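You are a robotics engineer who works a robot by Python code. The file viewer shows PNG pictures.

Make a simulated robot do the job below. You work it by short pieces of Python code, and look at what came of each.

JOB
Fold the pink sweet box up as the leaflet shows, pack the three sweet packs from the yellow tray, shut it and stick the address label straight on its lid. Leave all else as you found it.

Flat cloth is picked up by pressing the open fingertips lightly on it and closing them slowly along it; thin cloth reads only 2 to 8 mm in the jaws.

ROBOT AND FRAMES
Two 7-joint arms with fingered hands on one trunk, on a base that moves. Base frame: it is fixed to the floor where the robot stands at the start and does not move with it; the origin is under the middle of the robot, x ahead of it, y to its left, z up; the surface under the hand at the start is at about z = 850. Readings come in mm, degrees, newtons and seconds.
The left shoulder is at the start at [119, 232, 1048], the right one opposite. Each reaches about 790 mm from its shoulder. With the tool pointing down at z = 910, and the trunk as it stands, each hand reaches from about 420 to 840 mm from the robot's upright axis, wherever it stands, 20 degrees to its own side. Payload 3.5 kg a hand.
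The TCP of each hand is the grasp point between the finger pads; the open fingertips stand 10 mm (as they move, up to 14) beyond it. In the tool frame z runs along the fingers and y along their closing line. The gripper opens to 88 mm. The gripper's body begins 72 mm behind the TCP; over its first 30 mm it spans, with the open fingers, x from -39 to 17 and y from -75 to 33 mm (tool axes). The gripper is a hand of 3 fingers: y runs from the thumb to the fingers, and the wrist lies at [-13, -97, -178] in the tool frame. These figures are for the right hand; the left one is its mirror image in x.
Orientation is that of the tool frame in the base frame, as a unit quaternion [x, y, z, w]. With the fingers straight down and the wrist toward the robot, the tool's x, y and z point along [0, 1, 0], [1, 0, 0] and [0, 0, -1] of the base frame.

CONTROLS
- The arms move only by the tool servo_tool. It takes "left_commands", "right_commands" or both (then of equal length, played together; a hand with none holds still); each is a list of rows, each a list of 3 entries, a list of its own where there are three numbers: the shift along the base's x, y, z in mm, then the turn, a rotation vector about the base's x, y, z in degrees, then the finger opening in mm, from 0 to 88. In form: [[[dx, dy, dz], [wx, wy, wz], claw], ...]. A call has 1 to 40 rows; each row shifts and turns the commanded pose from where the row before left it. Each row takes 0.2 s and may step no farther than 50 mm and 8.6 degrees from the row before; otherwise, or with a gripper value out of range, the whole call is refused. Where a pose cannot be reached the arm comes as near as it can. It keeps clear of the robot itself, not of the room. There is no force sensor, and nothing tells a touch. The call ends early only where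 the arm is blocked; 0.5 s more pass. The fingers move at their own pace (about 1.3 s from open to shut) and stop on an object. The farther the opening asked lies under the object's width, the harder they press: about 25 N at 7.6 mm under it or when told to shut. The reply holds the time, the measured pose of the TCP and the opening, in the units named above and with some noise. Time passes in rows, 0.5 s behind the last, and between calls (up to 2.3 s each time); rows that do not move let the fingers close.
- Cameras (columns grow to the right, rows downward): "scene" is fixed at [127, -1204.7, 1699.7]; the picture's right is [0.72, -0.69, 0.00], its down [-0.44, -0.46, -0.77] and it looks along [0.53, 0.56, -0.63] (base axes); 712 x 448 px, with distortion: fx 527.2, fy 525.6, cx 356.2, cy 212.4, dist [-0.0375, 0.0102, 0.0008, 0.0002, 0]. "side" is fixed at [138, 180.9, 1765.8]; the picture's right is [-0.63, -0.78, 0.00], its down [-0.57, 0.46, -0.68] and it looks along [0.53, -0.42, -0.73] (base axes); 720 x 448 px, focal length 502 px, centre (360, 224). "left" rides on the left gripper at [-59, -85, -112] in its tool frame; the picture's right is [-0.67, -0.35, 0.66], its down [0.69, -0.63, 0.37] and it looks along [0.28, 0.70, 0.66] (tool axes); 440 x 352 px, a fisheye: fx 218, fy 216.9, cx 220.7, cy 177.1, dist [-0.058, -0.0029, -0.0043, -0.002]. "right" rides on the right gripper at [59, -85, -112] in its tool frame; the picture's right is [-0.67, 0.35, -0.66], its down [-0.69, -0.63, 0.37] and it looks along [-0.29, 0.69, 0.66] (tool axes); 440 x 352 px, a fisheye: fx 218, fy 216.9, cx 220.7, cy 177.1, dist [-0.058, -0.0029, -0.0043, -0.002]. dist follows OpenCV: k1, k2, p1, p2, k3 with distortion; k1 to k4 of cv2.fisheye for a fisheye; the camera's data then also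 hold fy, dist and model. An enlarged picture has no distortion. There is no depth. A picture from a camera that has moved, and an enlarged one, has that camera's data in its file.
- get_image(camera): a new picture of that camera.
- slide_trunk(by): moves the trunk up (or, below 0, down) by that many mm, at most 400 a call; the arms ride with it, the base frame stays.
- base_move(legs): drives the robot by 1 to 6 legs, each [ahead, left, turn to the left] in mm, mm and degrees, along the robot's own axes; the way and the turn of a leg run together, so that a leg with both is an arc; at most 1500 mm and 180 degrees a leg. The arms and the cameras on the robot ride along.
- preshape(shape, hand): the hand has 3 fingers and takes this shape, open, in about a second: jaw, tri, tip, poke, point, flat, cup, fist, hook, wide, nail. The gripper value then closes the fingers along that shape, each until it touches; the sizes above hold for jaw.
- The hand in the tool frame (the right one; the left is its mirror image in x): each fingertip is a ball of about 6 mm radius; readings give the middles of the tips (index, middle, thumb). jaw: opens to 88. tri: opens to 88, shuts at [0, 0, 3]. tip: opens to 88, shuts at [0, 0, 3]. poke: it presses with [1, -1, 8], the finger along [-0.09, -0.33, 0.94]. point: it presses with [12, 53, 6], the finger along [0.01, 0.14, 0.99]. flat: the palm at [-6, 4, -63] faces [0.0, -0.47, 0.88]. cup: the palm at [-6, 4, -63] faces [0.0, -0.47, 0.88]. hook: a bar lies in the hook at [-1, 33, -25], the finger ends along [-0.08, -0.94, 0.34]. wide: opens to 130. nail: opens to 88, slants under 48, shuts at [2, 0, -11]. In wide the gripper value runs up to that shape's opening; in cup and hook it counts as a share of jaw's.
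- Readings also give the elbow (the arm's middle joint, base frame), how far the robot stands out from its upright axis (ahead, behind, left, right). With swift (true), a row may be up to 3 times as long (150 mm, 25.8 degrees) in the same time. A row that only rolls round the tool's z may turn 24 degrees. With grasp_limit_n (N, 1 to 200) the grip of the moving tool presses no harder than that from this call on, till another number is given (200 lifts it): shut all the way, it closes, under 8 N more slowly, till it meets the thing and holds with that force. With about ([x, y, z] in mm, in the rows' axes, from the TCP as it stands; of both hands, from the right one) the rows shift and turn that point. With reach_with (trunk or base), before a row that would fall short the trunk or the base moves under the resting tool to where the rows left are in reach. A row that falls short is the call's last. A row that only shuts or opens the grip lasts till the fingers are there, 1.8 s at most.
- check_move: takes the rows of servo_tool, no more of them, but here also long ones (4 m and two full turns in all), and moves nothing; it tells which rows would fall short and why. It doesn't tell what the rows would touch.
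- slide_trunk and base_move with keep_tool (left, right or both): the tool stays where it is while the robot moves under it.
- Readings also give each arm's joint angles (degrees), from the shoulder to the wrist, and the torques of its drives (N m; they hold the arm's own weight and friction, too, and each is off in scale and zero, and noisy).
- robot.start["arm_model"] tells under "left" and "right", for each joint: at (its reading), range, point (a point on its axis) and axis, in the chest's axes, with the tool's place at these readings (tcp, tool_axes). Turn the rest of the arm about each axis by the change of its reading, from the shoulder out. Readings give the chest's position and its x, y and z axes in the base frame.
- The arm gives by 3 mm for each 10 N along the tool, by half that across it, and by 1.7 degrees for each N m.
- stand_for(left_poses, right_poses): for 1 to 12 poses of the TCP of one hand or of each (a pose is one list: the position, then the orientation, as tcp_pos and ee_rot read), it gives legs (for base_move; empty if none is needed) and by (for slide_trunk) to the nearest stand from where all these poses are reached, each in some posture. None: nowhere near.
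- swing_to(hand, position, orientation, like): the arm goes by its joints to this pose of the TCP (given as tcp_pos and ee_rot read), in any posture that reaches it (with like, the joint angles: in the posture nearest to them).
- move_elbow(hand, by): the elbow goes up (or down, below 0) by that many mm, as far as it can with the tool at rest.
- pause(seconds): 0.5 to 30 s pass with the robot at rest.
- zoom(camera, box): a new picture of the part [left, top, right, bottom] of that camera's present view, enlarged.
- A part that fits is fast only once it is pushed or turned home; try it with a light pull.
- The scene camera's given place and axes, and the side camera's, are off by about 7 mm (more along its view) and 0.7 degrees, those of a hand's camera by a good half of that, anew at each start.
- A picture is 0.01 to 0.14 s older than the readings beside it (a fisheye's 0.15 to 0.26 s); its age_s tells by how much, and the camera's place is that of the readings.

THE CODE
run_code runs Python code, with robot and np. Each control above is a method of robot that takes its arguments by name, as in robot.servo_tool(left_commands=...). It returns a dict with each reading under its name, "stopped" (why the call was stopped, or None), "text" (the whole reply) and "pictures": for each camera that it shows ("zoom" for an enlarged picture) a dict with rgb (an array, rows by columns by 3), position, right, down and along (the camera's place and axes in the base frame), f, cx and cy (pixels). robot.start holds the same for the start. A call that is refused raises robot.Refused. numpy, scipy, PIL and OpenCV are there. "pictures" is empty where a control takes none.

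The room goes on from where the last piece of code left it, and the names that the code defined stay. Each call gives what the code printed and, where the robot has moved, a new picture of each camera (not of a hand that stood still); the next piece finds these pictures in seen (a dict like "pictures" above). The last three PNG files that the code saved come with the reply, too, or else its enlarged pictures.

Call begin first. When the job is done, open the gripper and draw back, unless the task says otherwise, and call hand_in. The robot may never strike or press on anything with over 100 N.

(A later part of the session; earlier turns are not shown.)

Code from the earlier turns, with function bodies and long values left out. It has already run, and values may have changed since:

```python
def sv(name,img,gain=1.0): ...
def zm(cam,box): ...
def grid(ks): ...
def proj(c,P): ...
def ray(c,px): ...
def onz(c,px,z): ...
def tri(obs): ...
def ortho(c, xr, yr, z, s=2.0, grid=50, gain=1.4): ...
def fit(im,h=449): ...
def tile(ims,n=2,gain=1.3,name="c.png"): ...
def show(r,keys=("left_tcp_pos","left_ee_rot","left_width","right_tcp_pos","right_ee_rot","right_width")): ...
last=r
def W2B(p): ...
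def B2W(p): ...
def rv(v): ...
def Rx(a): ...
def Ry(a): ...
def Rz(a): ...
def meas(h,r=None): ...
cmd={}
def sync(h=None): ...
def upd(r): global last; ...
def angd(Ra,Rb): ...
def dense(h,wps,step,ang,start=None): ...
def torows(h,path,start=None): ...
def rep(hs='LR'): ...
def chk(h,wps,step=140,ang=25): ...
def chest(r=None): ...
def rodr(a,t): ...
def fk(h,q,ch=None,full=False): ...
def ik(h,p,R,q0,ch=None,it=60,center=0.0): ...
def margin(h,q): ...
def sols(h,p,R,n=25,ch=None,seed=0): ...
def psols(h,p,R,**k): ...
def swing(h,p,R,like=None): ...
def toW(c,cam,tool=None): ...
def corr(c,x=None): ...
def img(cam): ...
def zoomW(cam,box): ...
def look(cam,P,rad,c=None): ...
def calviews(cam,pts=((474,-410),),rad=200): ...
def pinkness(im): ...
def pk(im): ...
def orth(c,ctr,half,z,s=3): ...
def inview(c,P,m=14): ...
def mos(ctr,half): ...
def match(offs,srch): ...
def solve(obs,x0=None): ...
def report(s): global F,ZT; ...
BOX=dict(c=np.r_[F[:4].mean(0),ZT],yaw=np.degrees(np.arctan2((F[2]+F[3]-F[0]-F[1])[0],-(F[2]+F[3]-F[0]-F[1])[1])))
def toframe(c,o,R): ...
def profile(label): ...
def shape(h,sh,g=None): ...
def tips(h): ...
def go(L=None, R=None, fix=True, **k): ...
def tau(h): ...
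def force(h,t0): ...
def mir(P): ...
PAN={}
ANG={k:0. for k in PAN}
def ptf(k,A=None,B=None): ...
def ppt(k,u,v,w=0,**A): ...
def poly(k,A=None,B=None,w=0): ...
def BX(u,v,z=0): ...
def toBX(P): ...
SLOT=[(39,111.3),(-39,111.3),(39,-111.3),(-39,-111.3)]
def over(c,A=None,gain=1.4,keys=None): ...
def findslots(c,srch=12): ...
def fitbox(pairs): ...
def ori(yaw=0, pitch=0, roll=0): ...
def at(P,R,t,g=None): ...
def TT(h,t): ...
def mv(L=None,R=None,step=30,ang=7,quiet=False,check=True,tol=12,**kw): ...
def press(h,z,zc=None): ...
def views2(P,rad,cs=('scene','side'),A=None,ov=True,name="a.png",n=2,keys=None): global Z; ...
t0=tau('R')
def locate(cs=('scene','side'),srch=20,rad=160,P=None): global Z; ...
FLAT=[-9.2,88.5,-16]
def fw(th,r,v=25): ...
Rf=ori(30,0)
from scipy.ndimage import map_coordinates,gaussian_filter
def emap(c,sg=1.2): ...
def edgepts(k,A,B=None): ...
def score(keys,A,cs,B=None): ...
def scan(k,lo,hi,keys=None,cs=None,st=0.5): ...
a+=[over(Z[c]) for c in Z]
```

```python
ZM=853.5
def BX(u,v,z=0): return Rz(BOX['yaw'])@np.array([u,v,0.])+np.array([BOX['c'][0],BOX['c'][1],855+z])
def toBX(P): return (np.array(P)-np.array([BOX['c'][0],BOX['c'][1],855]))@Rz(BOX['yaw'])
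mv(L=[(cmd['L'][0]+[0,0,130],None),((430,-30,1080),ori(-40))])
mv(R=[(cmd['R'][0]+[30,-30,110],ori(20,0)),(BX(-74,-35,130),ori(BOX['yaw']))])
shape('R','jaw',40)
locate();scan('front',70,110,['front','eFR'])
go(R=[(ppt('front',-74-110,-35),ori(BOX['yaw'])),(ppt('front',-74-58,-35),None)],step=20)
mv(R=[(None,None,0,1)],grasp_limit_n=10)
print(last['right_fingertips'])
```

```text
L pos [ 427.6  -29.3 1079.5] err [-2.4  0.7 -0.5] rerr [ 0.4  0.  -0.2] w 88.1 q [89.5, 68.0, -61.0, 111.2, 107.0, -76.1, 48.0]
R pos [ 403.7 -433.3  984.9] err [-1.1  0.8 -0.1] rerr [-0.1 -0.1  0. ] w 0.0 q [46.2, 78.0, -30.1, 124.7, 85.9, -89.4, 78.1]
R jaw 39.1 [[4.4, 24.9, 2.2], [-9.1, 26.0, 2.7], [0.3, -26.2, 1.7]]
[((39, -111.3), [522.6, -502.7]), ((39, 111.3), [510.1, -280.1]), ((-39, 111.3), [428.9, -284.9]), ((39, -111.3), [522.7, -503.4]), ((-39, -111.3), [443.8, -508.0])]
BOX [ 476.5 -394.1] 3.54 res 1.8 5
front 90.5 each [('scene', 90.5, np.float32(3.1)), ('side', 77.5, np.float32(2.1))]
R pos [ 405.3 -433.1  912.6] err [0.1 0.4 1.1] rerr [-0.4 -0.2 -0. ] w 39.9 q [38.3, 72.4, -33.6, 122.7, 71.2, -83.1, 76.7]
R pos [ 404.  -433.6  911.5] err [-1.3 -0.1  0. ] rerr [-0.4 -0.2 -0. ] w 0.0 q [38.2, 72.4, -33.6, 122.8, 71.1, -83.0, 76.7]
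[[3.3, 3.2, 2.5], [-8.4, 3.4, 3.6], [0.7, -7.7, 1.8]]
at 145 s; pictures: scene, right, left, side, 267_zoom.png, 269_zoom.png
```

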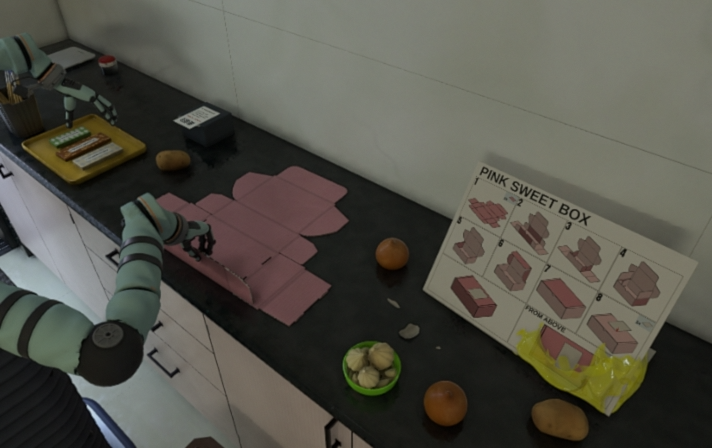

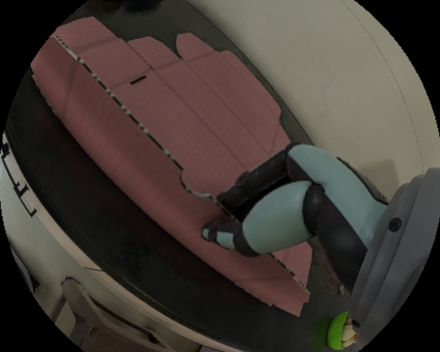

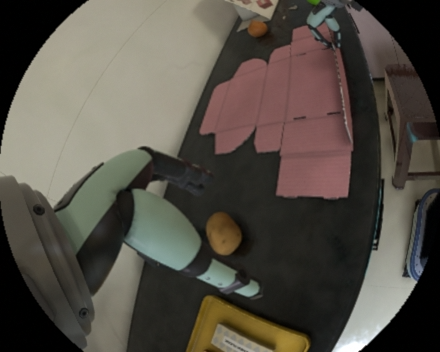

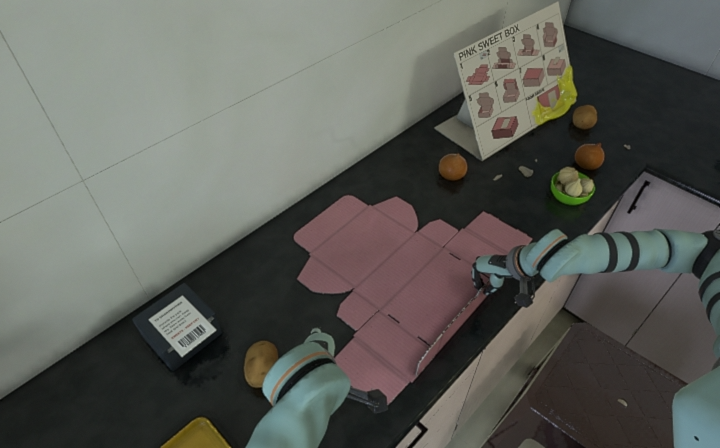

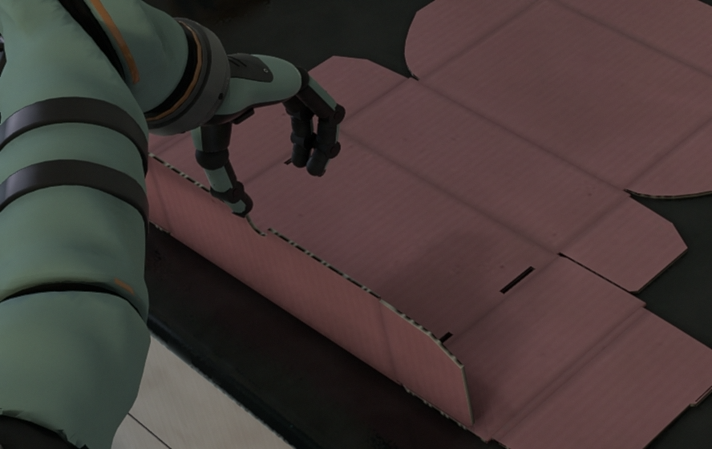

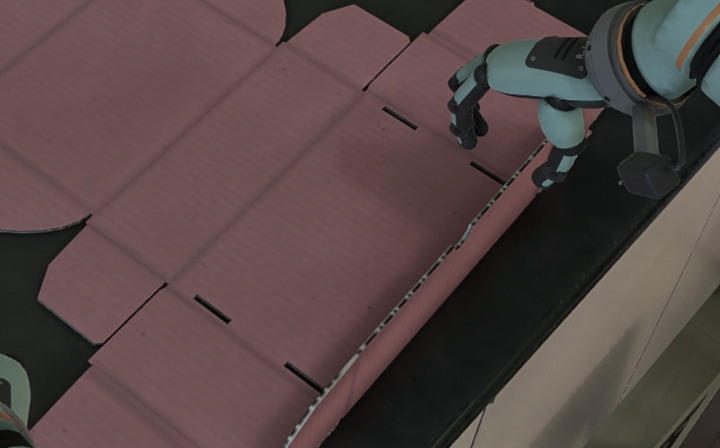

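```python
mv(R=[(None,None,0,1)],grasp_limit_n=20,quiet=True)
p=cmd['R'][0]
mv(R=[(p+[0,0,3],None),(p+[-5,115,3],ori(3)),(p+[-30,115,3],ori(1))],step=8)
BOX['c']=BOX['c']+[-30,115,0];BOX['yaw']=0
locate(srch=30)
tile([over(Z[c]) for c in Z],2,1,"a.png")
```

```text
R pos [ 374.8 -318.3  914.8] err [-0.4  0.3  0.3] rerr [-0.  -0.3  0.2] w 0.0 q [49.7, 55.4, -45.3, 130.2, 71.6, -110.7, 105.3]
[((39, 111.3), [457.5, -164.4]), ((-39, -111.3), [399.1, -407.0])]
BOX [ 428.3 -285.7] 5.79 res 6.6 2
at 150 s; pictures: scene, right, side, a.png
```

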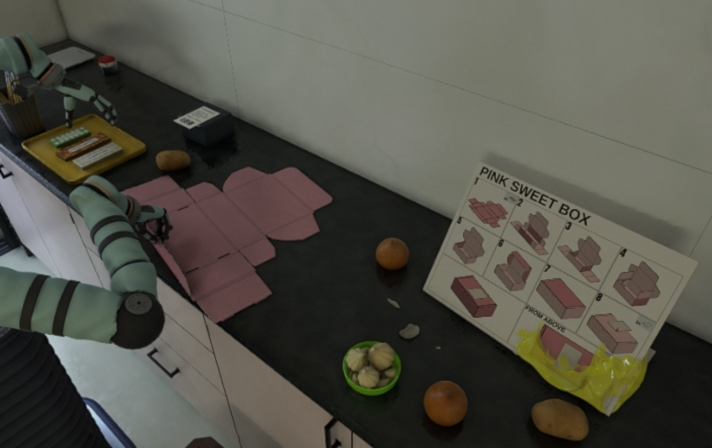

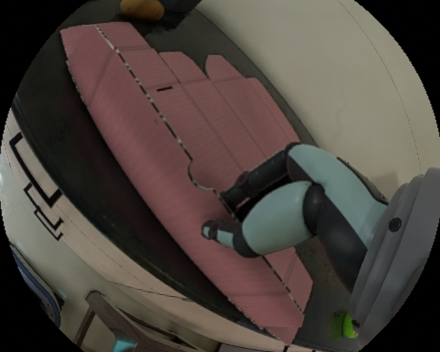

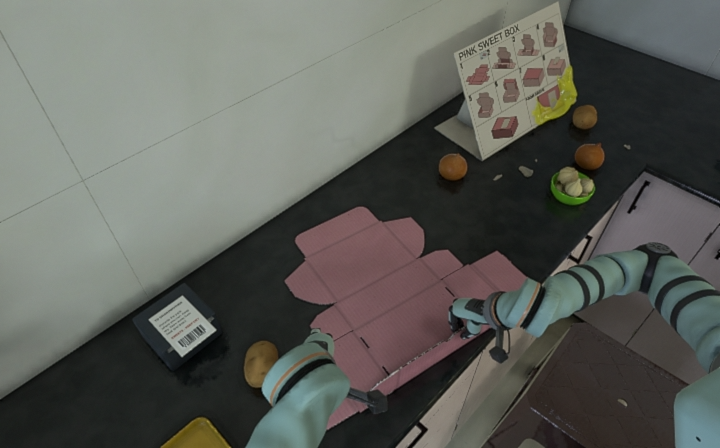

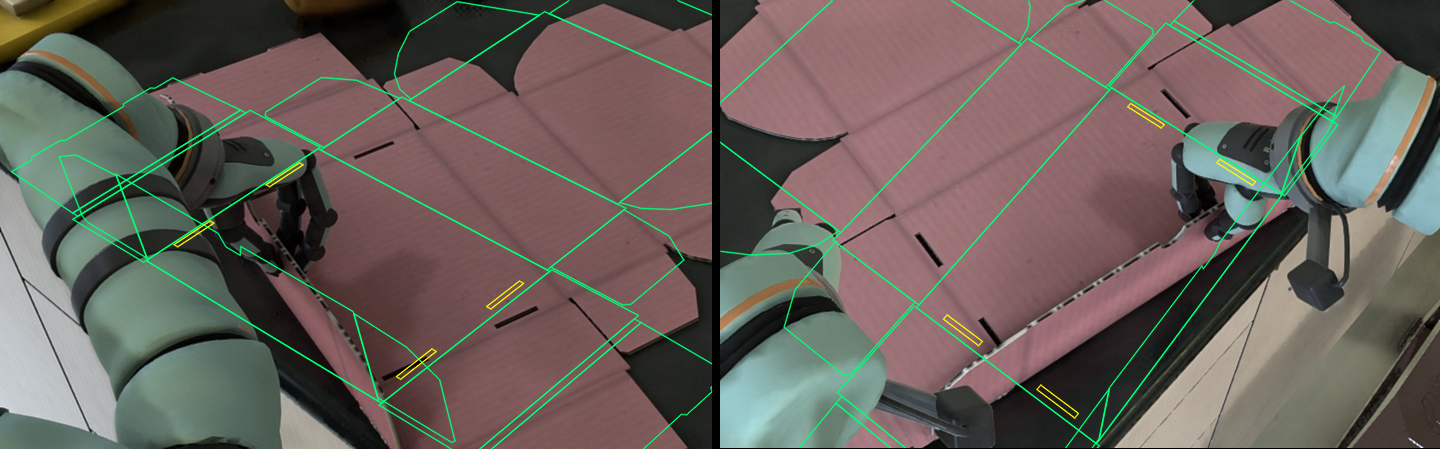

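```python
def pickbox(lst):
    fitbox([(uv,onz(Z[c],px,855.5)[:2]) for c,px,uv in lst])
pickbox([('scene',(374,150),SLOT[0]),('scene',(517,318),SLOT[2]),('side',(209,250),SLOT[0]),('side',(455,104),SLOT[2])])
fitbox(sum([findslots(Z[c],6) for c in Z],[]))
print(poly('inL').round(0)[[1,10]],poly('inR').round(0)[[1,10]])
z=look('side',(600,-20,870),150)
sv("a.png",ortho(img('side'),(280,900),(-700,250),856,1.2,50))
```

```text
BOX [ 453.3 -299. ] -11.58 res 0.8 4
BOX [ 453.8 -298.6] -11.64 res 1.4 5
[[443. -11. 854.]
 [578. -39. 854.]] [[ 330. -558.  854.]
 [ 465. -586.  854.]]
at 150 s; pictures: a.png
```

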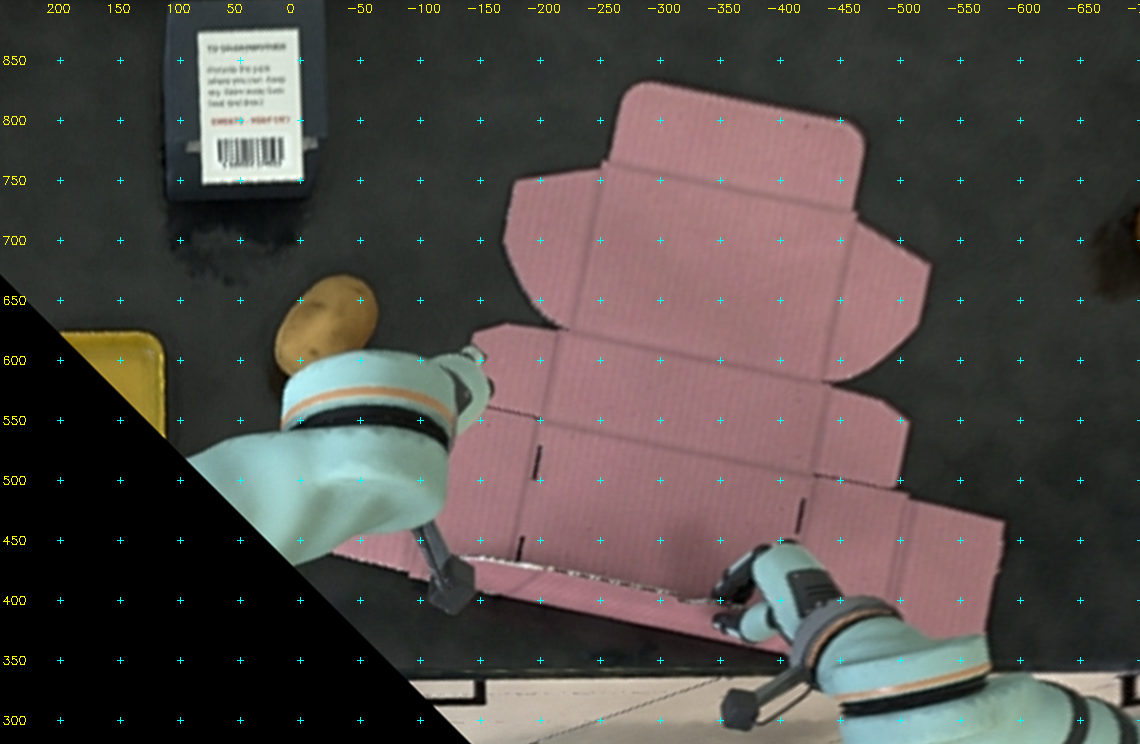

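```python
p=cmd['R'][0]
mv(R=[(p+[-5,0,0],ori(14))],ang=2)
g=p[:2]+[-5,0];BOX['yaw']=-2;BOX['c']=np.r_[g+Rz(-2)[:2,:2]@[74,35],854]
locate(srch=20)
tile([over(Z[c]) for c in Z],2,1,"a.png")
```

```text
R pos [ 370.4 -317.8  916.3] err [0.1 0.8 1.8] rerr [-0.2 -0.4 -0.1] w 0.0 q [47.0, 58.6, -42.2, 130.8, 70.8, -98.2, 86.7]
[((39, 111.3), [497.1, -182.2]), ((39, -111.3), [473.0, -404.5]), ((39, 111.3), [497.0, -184.6]), ((-39, 111.3), [420.6, -177.2]), ((39, -111.3), [472.9, -407.1]), ((-39, -111.3), [419.4, -411.3])]
BOX [ 450.4 -293.6] -3.85 res 15.4 6
at 152 s; pictures: scene, right, side, a.png
```

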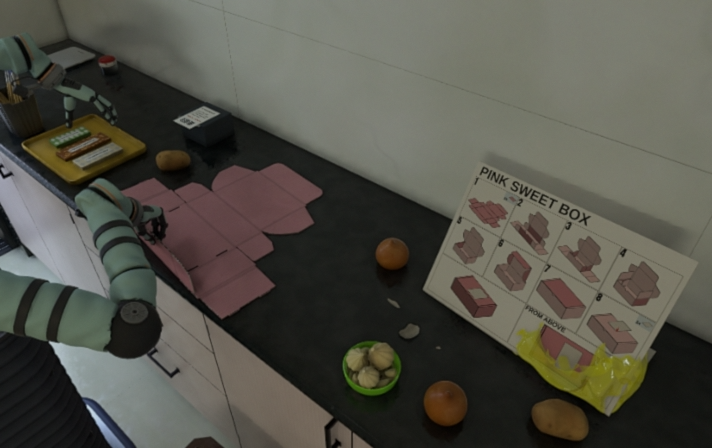

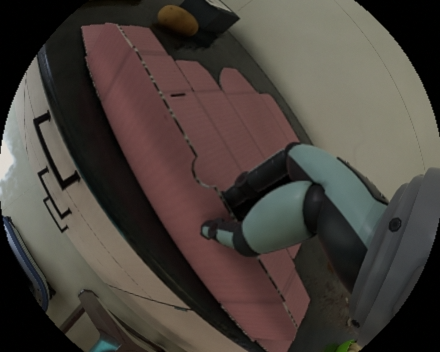

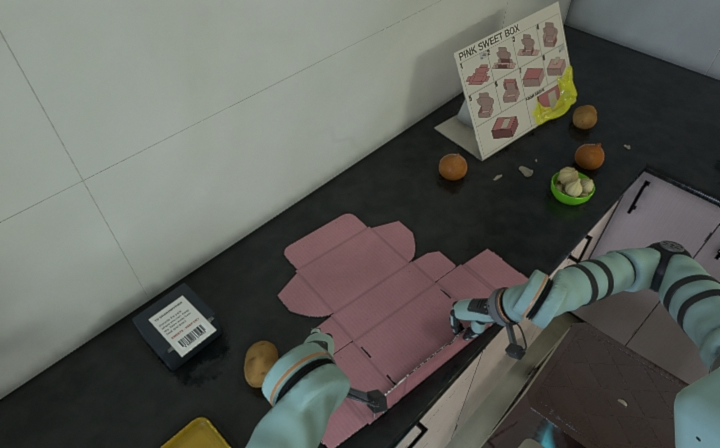

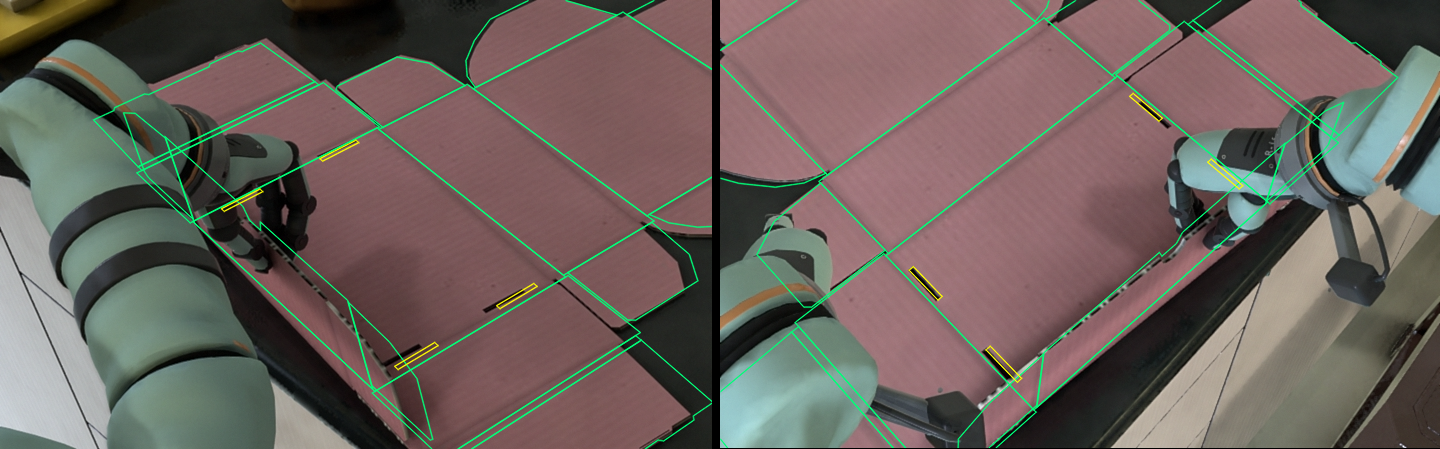

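```python
_fitbox=fitbox
def fitbox(pairs):
    pairs=list(pairs)
    while len(pairs)>3:
        a=np.array([p[0] for p in pairs],float);b=np.array([p[1] for p in pairs])
        D=np.abs(np.linalg.norm(a[:,None]-a,axis=2)-np.linalg.norm(b[:,None]-b,axis=2))
        k=D.sum(1).argmax()
        if D[k].max()<4.5: break
        pairs.pop(k)
    _fitbox(pairs)
p=cmd['R'][0]
mv(R=[(p+[0,0,0],ori(21)),(p+[0,0,-3],ori(21))],ang=2)
mv(R=[(None,None,40,1)],quiet=True)
mv(R=[(p+[0,0,70],None),((400,-560,1020),ori(40))])
BOX['yaw']=-2;BOX['c']=np.array([446,-288,854.])
locate(srch=15);scan('front',75,105,['front','eFR'])
tile([over(Z[c]) for c in Z],2,1,"a.png")
```

```text
R pos [ 369.6 -318.4  914.5] err [-0.7  0.1  3. ] rerr [-0.3 -0.4  0. ] w 0.0 q [45.6, 59.8, -40.9, 129.6, 71.3, -91.3, 75.6]
R pos [ 400.  -562.3 1021.9] err [ 0.  -2.3  1.9] rerr [ 0.2 -0.4 -0.2] w 38.6 q [26.3, 85.5, -4.1, 98.7, 126.2, -81.7, -0.6]
[((39, 111.3), [478.2, -168.4]), ((39, 111.3), [478.5, -168.8]), ((-39, 111.3), [401.1, -170.4]), ((39, -111.3), [483.7, -392.0]), ((-39, -111.3), [408.0, -393.7])]
BOX [ 442.7 -281.1] 1.58 res 1.2 5
front 88.5 each [('scene', 88.5, np.float32(2.4)), ('side', 89.0, np.float32(3.0))]
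at 158 s; pictures: scene, right, side, a.png
```

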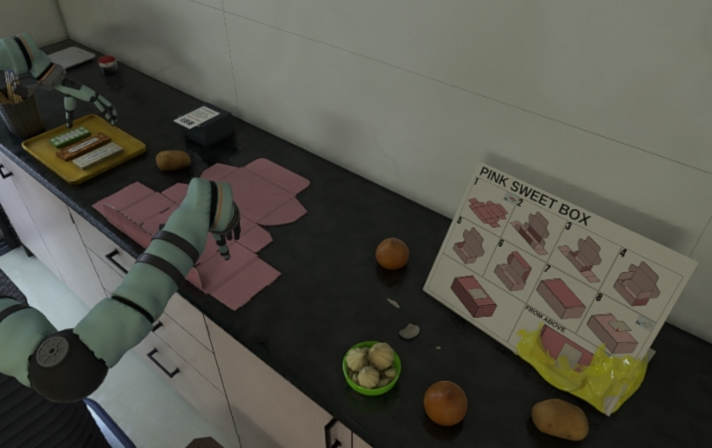

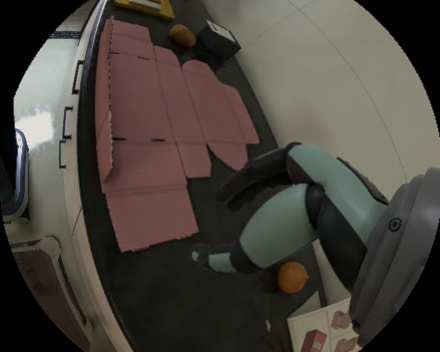

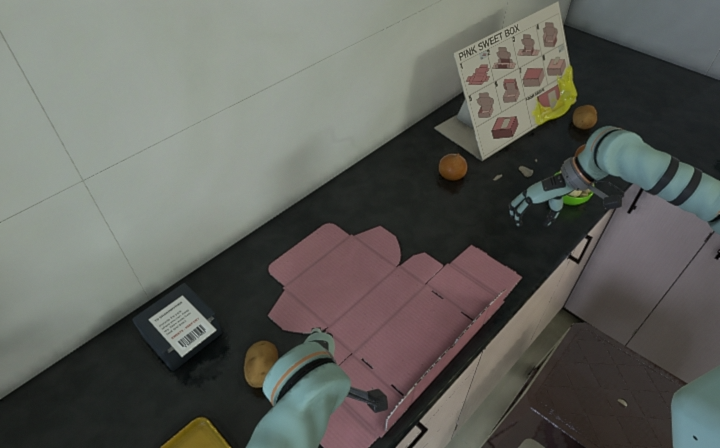

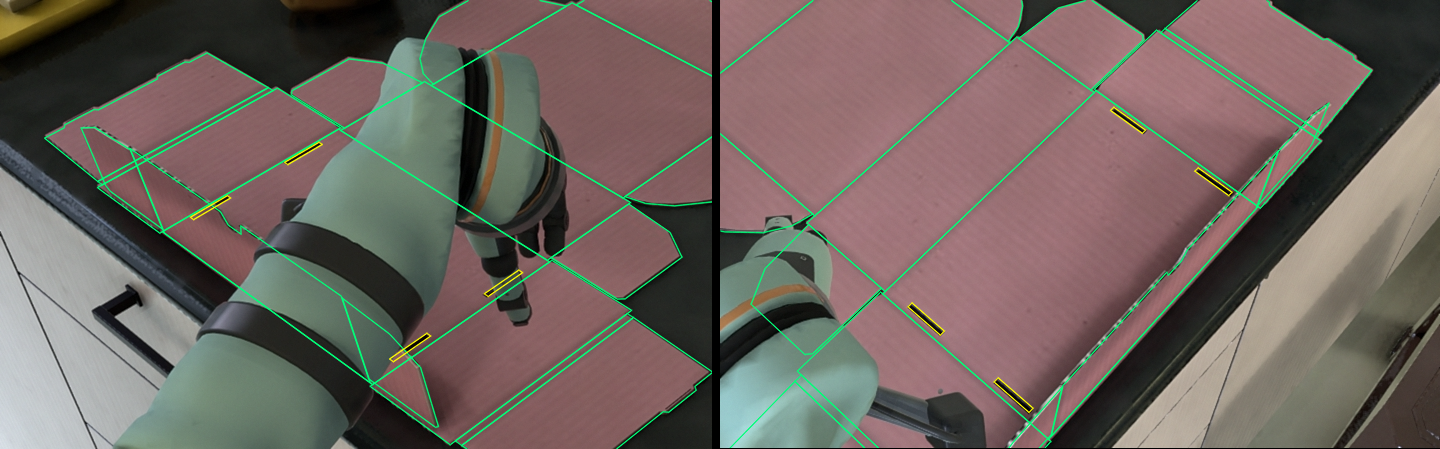

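```python
def c1(h,wps):
    t=chk(h,wps,step=50,ang=12);print(h,t.split("\n")[0][:330])
c1('L',[(BX(-74,25,150),ori(BOX['yaw'])),(BX(-74,25,58),None),(BX(-64,25,170),None)])
c1('L',[(BX(-74,0,150),ori(BOX['yaw'])),(BX(-74,0,50),None),(BX(-64,0,160),None)])
for yaw in (90,75):
    Rr=ori(yaw,15)
    c1('R',[at(BX(130,-220,60),Rr,FLAT),at(BX(130,-220,8),Rr,FLAT),at(BX(130,-90,8),Rr,FLAT)])
print(chest(),fk('R',last['right_joint angles'],None,True)[2].round(0))
```

```text
L every row is in reach
L every row is in reach
R right hand would fall short: row 4, 5, 6, 7, 8, 9, 10 (row 4: the arm is stretched; short by 31.0 mm and 7.0 degrees; the last pose is in reach with the trunk moved by -200.0 mm; with reach_with the robot looks for a place from which the rows are in reach)
R right hand would fall short: row 5, 6, 7 (row 5: the arm is stretched; short by 38.0 mm and 7.0 degrees; another posture of the arm reaches the last pose; with reach_with the robot looks for a place from which the rows are in reach)
(array([ -64.108418  , -153.29083711, 1150.6       ]), array([[ 9.90362608e-01,  2.14765328e-03,  1.38504100e-01],
       [-1.98876875e-03,  1.00000339e+00, -1.20593469e-03],
       [-1.38500000e-01,  9.00000000e-04,  9.90400000e-01]])) [[ -29. -326. 1146.]
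 [ -20. -393. 1147.]
 [  -6. -482. 1141.]
 [  54. -686. 1134.]
 [ 148. -687. 1155.]
 [ 328. -632. 1201.]
 [ 354. -611. 1157.]]
at 158 s; pictures: scene, side
```

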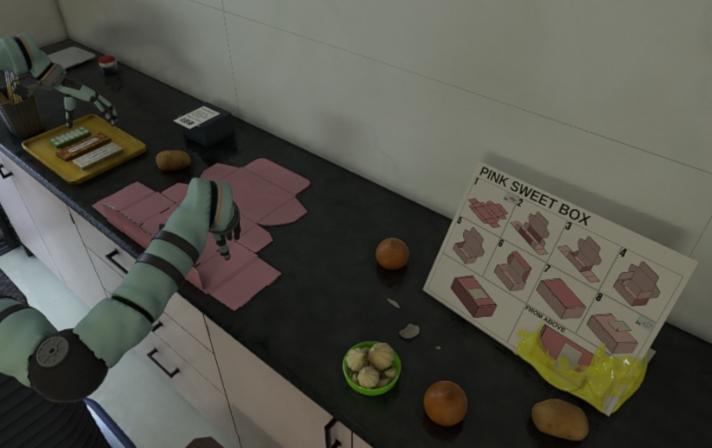

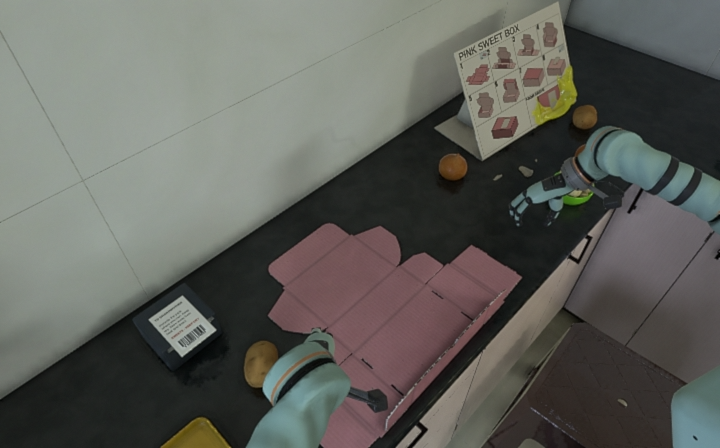

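```python
mv(L=[((430,0,1160),None)],R=[((400,-560,1130),None)],quiet=True)
upd(robot.slide_trunk(by=-100));upd(robot.base_move(legs=[[50,0,0]]));sync();rep();print(chest()[0],last['robot x, y, heading'])
c1('L',[(BX(-74,25,150),ori(BOX['yaw'])),(BX(-74,25,58),None),(BX(-64,25,170),None)])
for yaw in (90,75):
    Rr=ori(yaw,15)
    c1('R',[at(BX(130,-220,60),Rr,FLAT),at(BX(130,-220,8),Rr,FLAT),at(BX(130,-90,8),Rr,FLAT)])
Rr=ori(90,15);psols('R',at(BX(130,-200,8),Rr,FLAT)[0],Rr)
```

```text
L pos [4.8020e+02 7.0000e-01 1.0616e+03] err [0. 0. 0.] rerr [0. 0. 0.] w 88.1 q [105.3, 78.7, -52.4, 113.1, 125.7, -89.8, 50.9]
R pos [ 450.4 -559.6 1032.3] err [0. 0. 0.] rerr [0. 0. 0.] w 38.6 q [18.3, 100.8, 23.3, 97.8, 145.3, -92.5, 6.9]
[  28.43333301 -153.44678418 1041.5       ] [-13.0, -157.5, 6.2]
L every row is in reach
R right hand would fall short: row 7 (row 7: the arm is stretched; short by 24.0 mm and 1.0 degrees; another posture of the arm reaches the last pose; with reach_with the robot looks for a place from which the rows are in reach)
R every row is in reach
R [  91.   57. -115.   18. -133. -126.  -73.] marg 16.0 elbow [ 336. -557. 1019.] wrist [ 581. -698.  971.]
R [ 88.  58. -95.  18. -60. 126.  21.] marg 16.0 elbow [ 334. -560. 1014.] wrist [ 581. -698.  971.]
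R [ 83.  58. -69.  17. -84. 129.  23.] marg 15.0 elbow [ 332. -561. 1008.] wrist [ 581. -698.  971.]
R [  79.   54.  -33.   17. -121.  136.   21.] marg 15.0 elbow [ 332. -558.  999.] wrist [ 581. -698.  971.]
R [  78.   48.   12.   16.  127. -150.  -47.] marg 14.0 elbow [ 337. -550.  995.] wrist [ 582. -698.  971.]
R [  88.   47.  104.    7.   25. -148.  -59.] marg 5.0 elbow [ 334. -557. 1009.] wrist [ 582. -698.  971.]
R [ 88.  47. 109.   6.  80. 147.   2.] marg 4.0 elbow [ 334. -558. 1008.] wrist [ 582. -698.  971.]
R [  94.   55. -143.   17.  -18.  128.   13.] marg 4.0 elbow [ 340. -551. 1022.] wrist [ 581. -698.  971.]
at 163 s; pictures: scene, right, left, side
```

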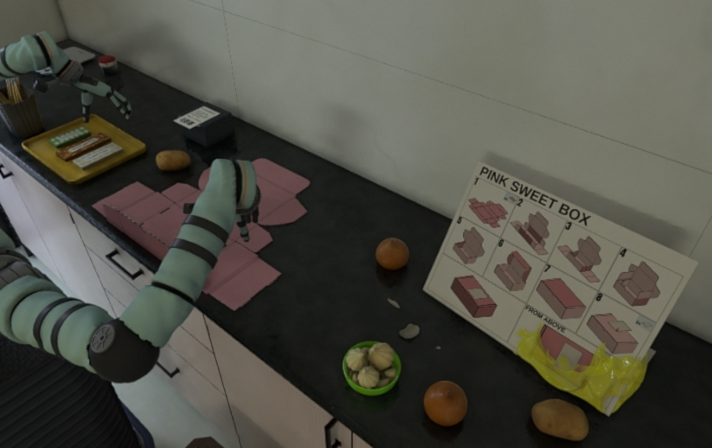

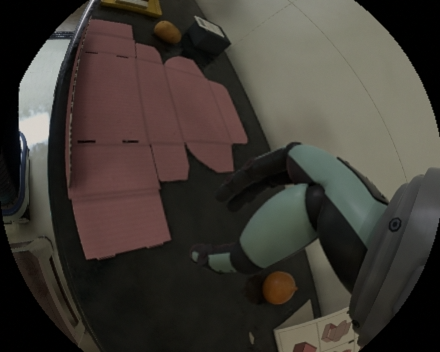

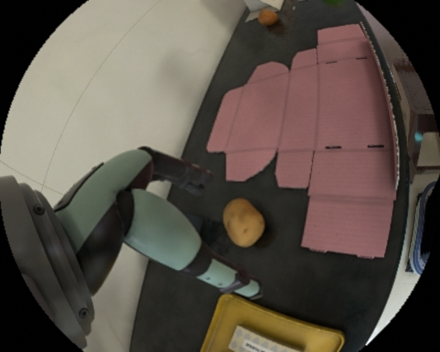

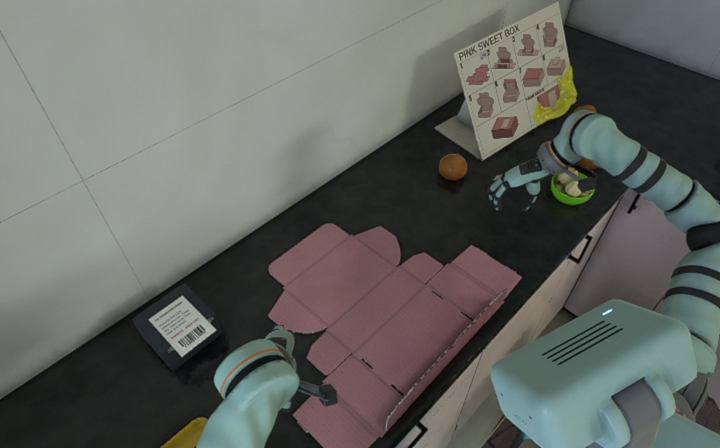

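```python
upd(robot.base_move(legs=[[40,0,0]]));sync();print(chest()[0],last['robot x, y, heading'])
c1('L',[(BX(-74,25,150),ori(BOX['yaw'])),(BX(-74,25,58),None),(BX(-64,25,170),None)])
c1('L',[(BX(25,40,150),ori(-60)),(BX(25,40,5),None)])
THF=[33.6,48.1,-38.8]
def bw(th,r,v=-100,k='back',**A): return ppt(k,74+r,v,-8,back=th,**A)
Rr=ori(88,15)
c1('R',[at(BX(130,-225,80),Rr,THF),at(BX(130,-225,22),Rr,THF),at(BX(130,-100,22),Rr,THF)]+[at(bw(t,60),ori(90,20),THF) for t in (30,50,70,90)])
```

```text
[  67.09587332 -154.09329571 1041.        ] [28.4, -151.0, 6.3]
L every row is in reach
L every row is in reach
R every row is in reach
at 164 s; pictures: scene, right, left, side
```

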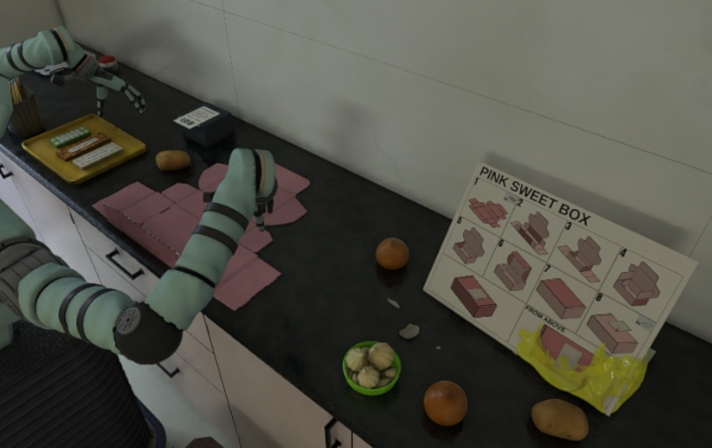

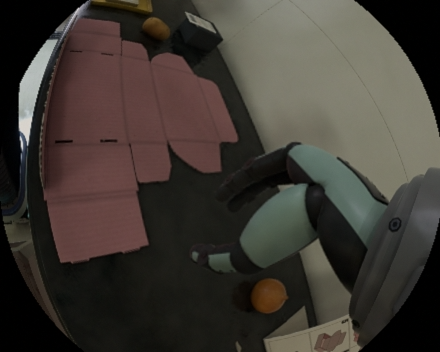

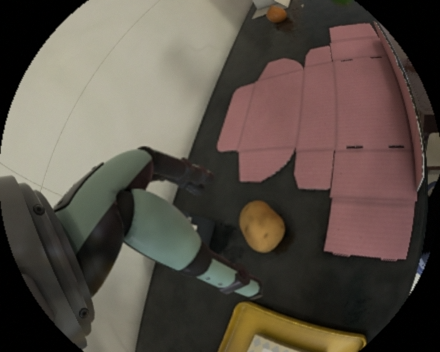

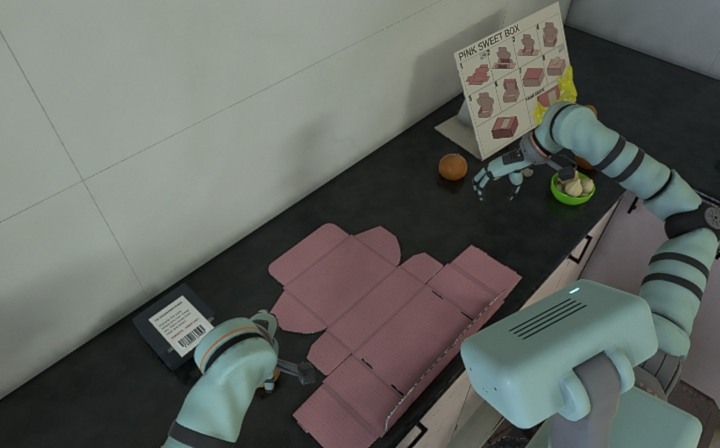

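```python
def body(h,pose=None):
    p,R=(pose or cmd[h])[:2]
    pts={'cam':([66,-94,-121],25),'flange':([-13,-55,-122],44),'wrist':([-13,-97,-178],48)}
    return {k:(toBX(p+R@TT(h,v[0])).round(0).tolist(),v[1]) for k,v in pts.items()}
print(body('R',at(BX(130,-225,22),Rr,THF)))
shape('R','flat');shape('L','jaw',40)
go(R=[at(BX(130,-230,110),Rr,THF)])
go(L=[(BX(-60,40,170),ori(-15)),(ppt('front',-74-120,28),ori(BOX['yaw']))])
go(L=[(ppt('front',-74-60,28),None)],step=20)
mv(L=[(None,None,0,1)],grasp_limit_n=20)
print(last['left_fingertips'],last['left_elbow'],last['right_elbow'])
p=cmd['L'][0]
mv(L=[(p+[0,0,20],None),(p+[8,0,60],ori(BOX['yaw'],-5)),(p+[30,0,120],ori(BOX['yaw'],-12))],step=10)
views2(BX(120,-100,40),200,('scene','side','right'),ov=False,n=3)
```

```text
{'cam': ([88.0, -381.0, 65.0], 25), 'flange': ([169.0, -349.0, 76.0], 44), 'wrist': ([166.0, -404.0, 119.0], 48)}
R flat 0.0 [[9.8, 80.9, -20.9], [-9.8, 90.4, -16.2], [34.2, 47.7, -38.5]]
L jaw 39.5 [[-5.6, 26.2, 3.6], [8.7, 26.2, 3.3], [-0.1, -26.9, 3.3]]
R pos [ 610.8 -547.5  913.7] err [-0.5 -2.5 -1.4] rerr [-0.1 -0.1 -0. ] w 0.0 q [77.1, 62.3, -25.5, 38.1, 165.0, -136.8, -36.2]
L pos [ 364.8 -256.1  973.3] err [-0.  -0.8 -0.2] rerr [-0.2  0.1 -0. ] w 39.2 q [148.6, 25.1, -86.8, 116.2, 122.8, -99.3, 154.5]
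L pos [ 366.2 -257.   912.6] err [-0.2 -1.8 -0.9] rerr [-0.2  0.1 -0. ] w 39.2 q [143.7, 20.0, -91.2, 118.3, 114.0, -96.9, 160.8]
L pos [ 366.3 -257.   912.4] err [-0.1 -1.8 -1.1] rerr [-0.2  0.1 -0. ] w 0.0 q [143.7, 20.0, -91.2, 118.4, 114.0, -96.9, 160.8]
[[-5.8, 2.8, 2.8], [9.9, 4.3, 2.4], [-0.2, -7.0, 1.8]] [359.3, 28.4, 1229.5] [406.3, -549.0, 1016.7]
L pos [ 396.1 -256.1 1033.4] err [-0.3 -0.9 -0.1] rerr [-0.2 -0.   0.1] w 0.0 q [145.5, 30.7, -81.7, 101.3, 137.3, -104.0, 135.7]
at 183 s; pictures: scene, right, left, side
```

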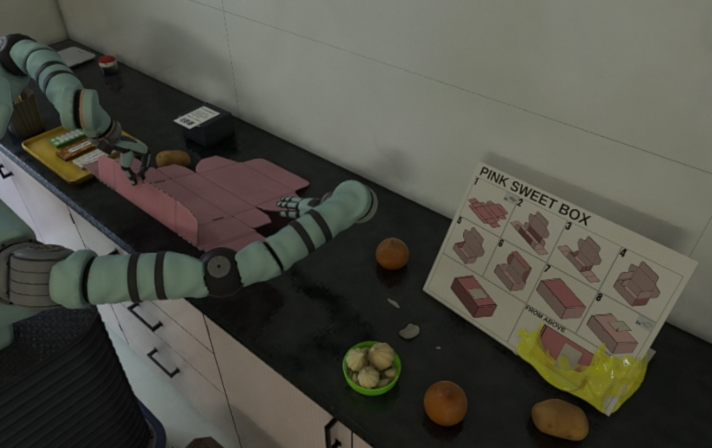

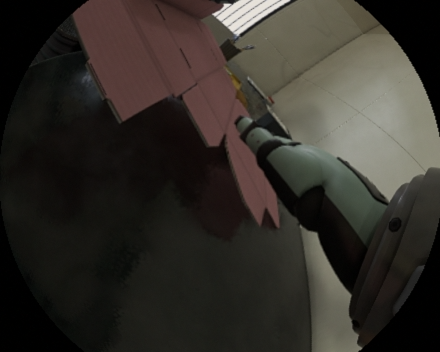

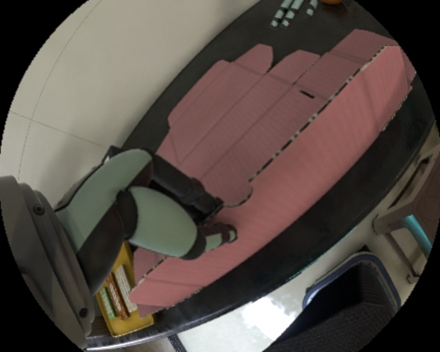

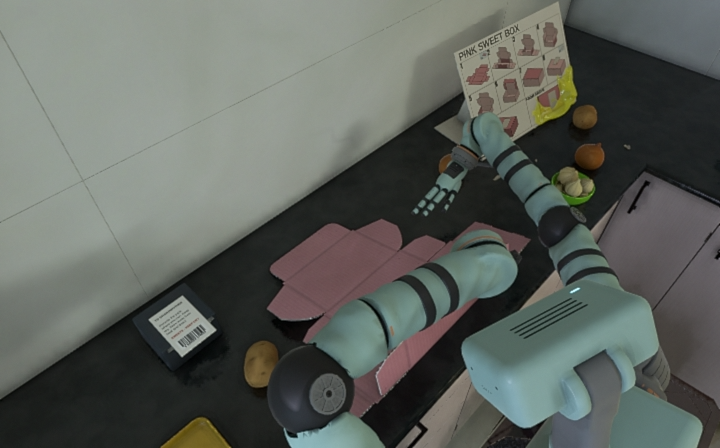

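```python
views2(BX(130,-130,50),130,('scene','side','right'),ov=False,n=2)
```

```text
at 183 s; pictures: a.png
```

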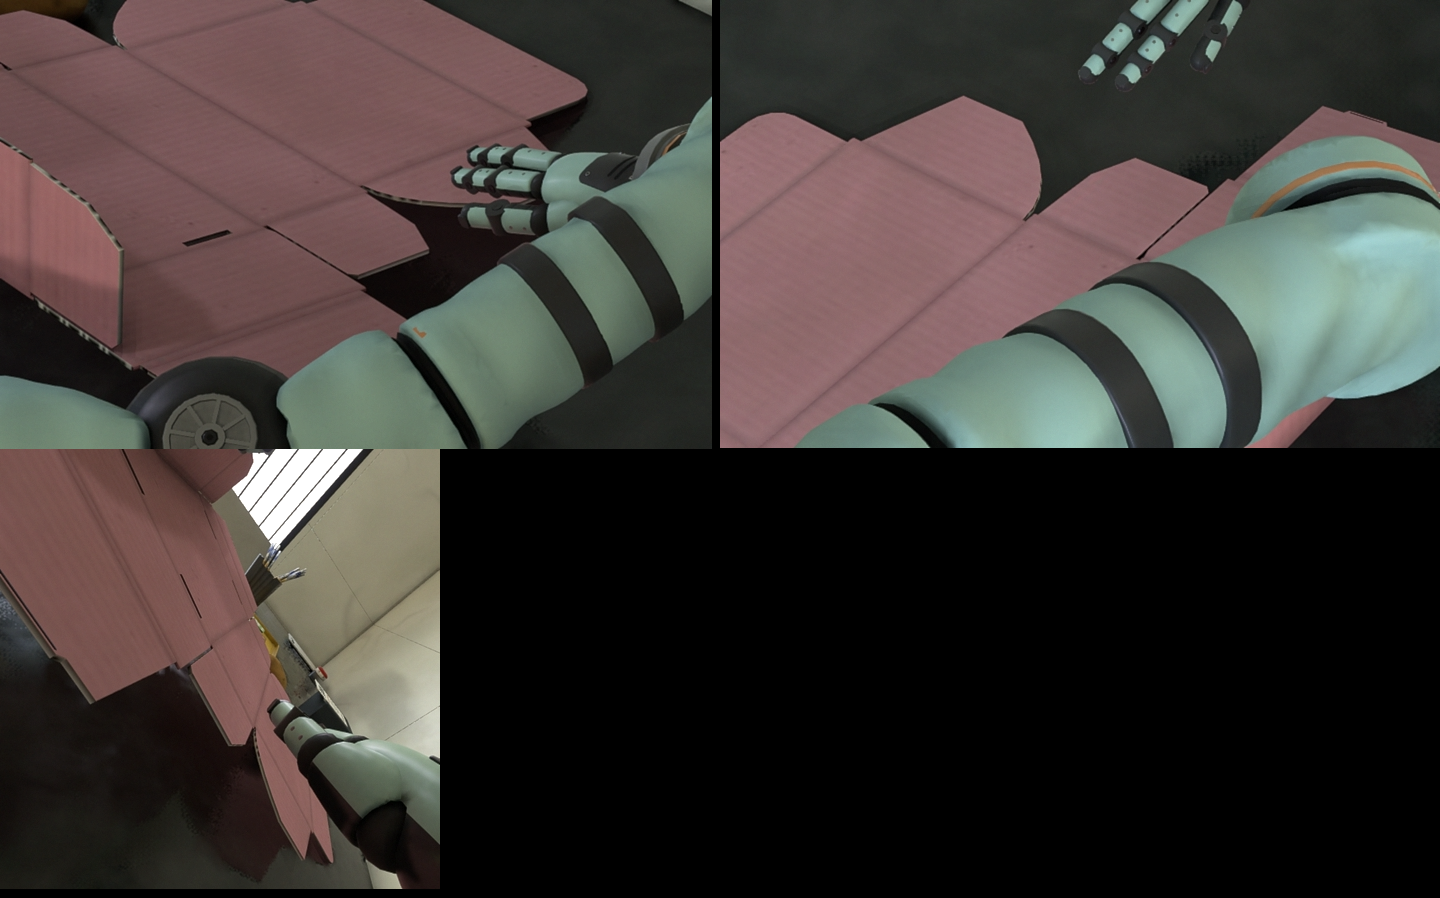

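```python
def T2(a,b,c1='scene',c2='side'):
    P,e=tri([(Z[c1],a),(Z[c2],b)]);print(toBX(P).round(1),P.round(1),np.round(e[0],1));return P
T2((429,250),(1135-720,158));T2((357,277),(1207-720,186));T2((362,186),(1026-720,219));T2((266,228),(1140-720,259))
print(toBX(tri([(Z['side'],(1023-720,122)),(Z['right'],(303,856-449))])[0]),toBX(tri([(Z['side'],(1323-720,106)),(Z['right'],(96,700-449))])[0]))
print(body('R'))
```

```text
[ 134.4 -186.3   58.3] [ 582.2 -463.6  913.3] 0.3
[  83.6 -186.1   73.4] [ 531.4 -464.9  928.4] 0.9
[ 153.7 -110.5   53.4] [ 599.4 -387.3  908.4] 0.1
[  78.8 -118.    74.5] [ 524.7 -396.9  929.5] 0.1
[ 230.99991222 -192.32797427   30.42328571] [  69.88279651 -280.14326727   77.4273079 ]
{'cam': ([88.0, -386.0, 153.0], 25), 'flange': ([169.0, -354.0, 164.0], 44), 'wrist': ([166.0, -409.0, 207.0], 48)}
at 183 s; pictures: none, as the robot has not moved
```

```python
THF=[34,48,-38.6]
Rr=ori(93,19)
print(body('R',at(BX(140,-100,19),Rr,THF)))
c1('R',[at(BX(140,-238,60),ori(90,17),THF),at(BX(140,-238,19),ori(88,19),THF),at(BX(140,-160,19),ori(90,19),THF),at(BX(140,-100,19),Rr,THF)])
go(R=[at(BX(140,-238,60),ori(88,17),THF),at(BX(140,-238,19),ori(88,19),THF)],step=15)
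print(toBX(tips('R')).round(0))
go(R=[at(BX(140,-160,19),ori(90,19),THF),at(BX(140,-100,19),Rr,THF)],step=10)
print(toBX(tips('R')).round(0),body('R'))
views2(BX(130,-160,40),150,('scene','side'),ov=False,n=2)
```

```text
{'cam': ([112.0, -262.0, 51.0], 25), 'flange': ([190.0, -223.0, 64.0], 44), 'wrist': ([192.0, -281.0, 104.0], 48)}
R right hand would fall short: row 2, 3 (row 2: the arm is stretched; short by 8.0 mm and 0.0 degrees; another posture of the arm reaches the last pose; with reach_with the robot looks for a place from which the rows are in reach)
Traceback (most recent call last):
  File "code40", line 6, in <module>
    go(R=[at(BX(140,-238,60),ori(88,17),THF),at(BX(140,-238,19),ori(88,19),THF)],step=15)
    ~~^^^^^^^^^^^^^^^^^^^^^^^^^^^^^^^^^^^^^^^^^^^^^^^^^^^^^^^^^^^^^^^^^^^^^^^^^^^^^^^^^^^
  File "code18", line 16, in go
    mv(L=L,R=R,quiet=True,**k)
    ~~^^^^^^^^^^^^^^^^^^^^^^^^
  File "code23", line 11, in mv
    if not t.startswith("every"): raise RuntimeError(t[:500])
                                  ^^^^^^^^^^^^^^^^^^^^^^^^^^^
RuntimeError: right hand would fall short: row 6, 7 (row 6: the arm is stretched; short by 8.0 mm and 0.0 degrees; the last pose is in reach with the trunk moved by -100.0 mm; with reach_with the robot looks for a place from which the rows are in reach)
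right fingertips at the last pose, as now bent (base frame): [[662.0, -413.0, 865.0], [682.0, -401.0, 864.0], [641.0, -452.0, 871.0]]
at 183 s; pictures: scene, side
```

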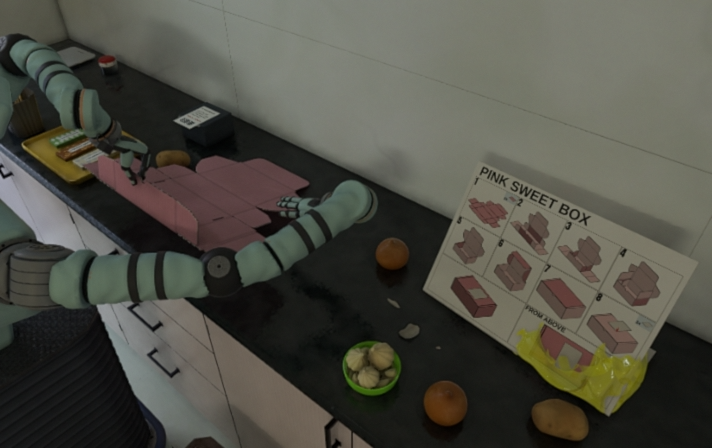

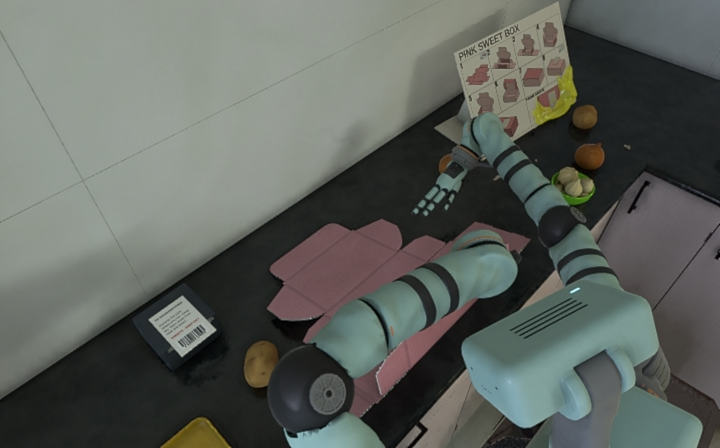

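```python
w1=[at(BX(135,-235,60),ori(80,17),THF),at(BX(135,-235,19),ori(80,19),THF)]
w2=[at(BX(138,-180,19),ori(86,19),THF),at(BX(140,-140,19),ori(91,19),THF),at(BX(140,-100,19),Rr,THF)]
for w in w1+w2: print(body('R',w)['cam'])
c1('R',w1+w2)
go(R=w1,step=15)
print(toBX(tips('R')).round(0))
go(R=w2,step=10)
print(toBX(tips('R')).round(0),body('R'))
views2(BX(130,-160,40),150,('scene','side'),ov=False,n=2)
```

```text
([72.0, -385.0, 97.0], 25)
([71.0, -386.0, 51.0], 25)
([90.0, -337.0, 51.0], 25)
([106.0, -301.0, 51.0], 25)
([112.0, -262.0, 51.0], 25)
R every row is in reach
R pos [ 613.  -551.6  821.9] err [ 1.  -1.1  0. ] rerr [-0.1 -0.1 -0.2] w 0.0 q [62.1, 57.4, -12.6, 42.0, 150.0, -121.2, -47.1]
[[ 167. -205.   13.]
 [ 189. -198.   12.]
 [ 136. -236.   19.]]
R pos [ 622.8 -406.4  820.2] err [ 1.7  1.8 -1.7] rerr [-0.2 -0.   0.5] w 0.0 q [65.3, 46.7, -17.7, 54.8, 145.3, -117.3, -41.9]
[[164. -61.  11.]
 [183. -50.  10.]
 [141. -99.  17.]] {'cam': ([112.0, -262.0, 51.0], 25), 'flange': ([190.0, -223.0, 64.0], 44), 'wrist': ([192.0, -281.0, 104.0], 48)}
at 191 s; pictures: scene, right, side, a.png
```

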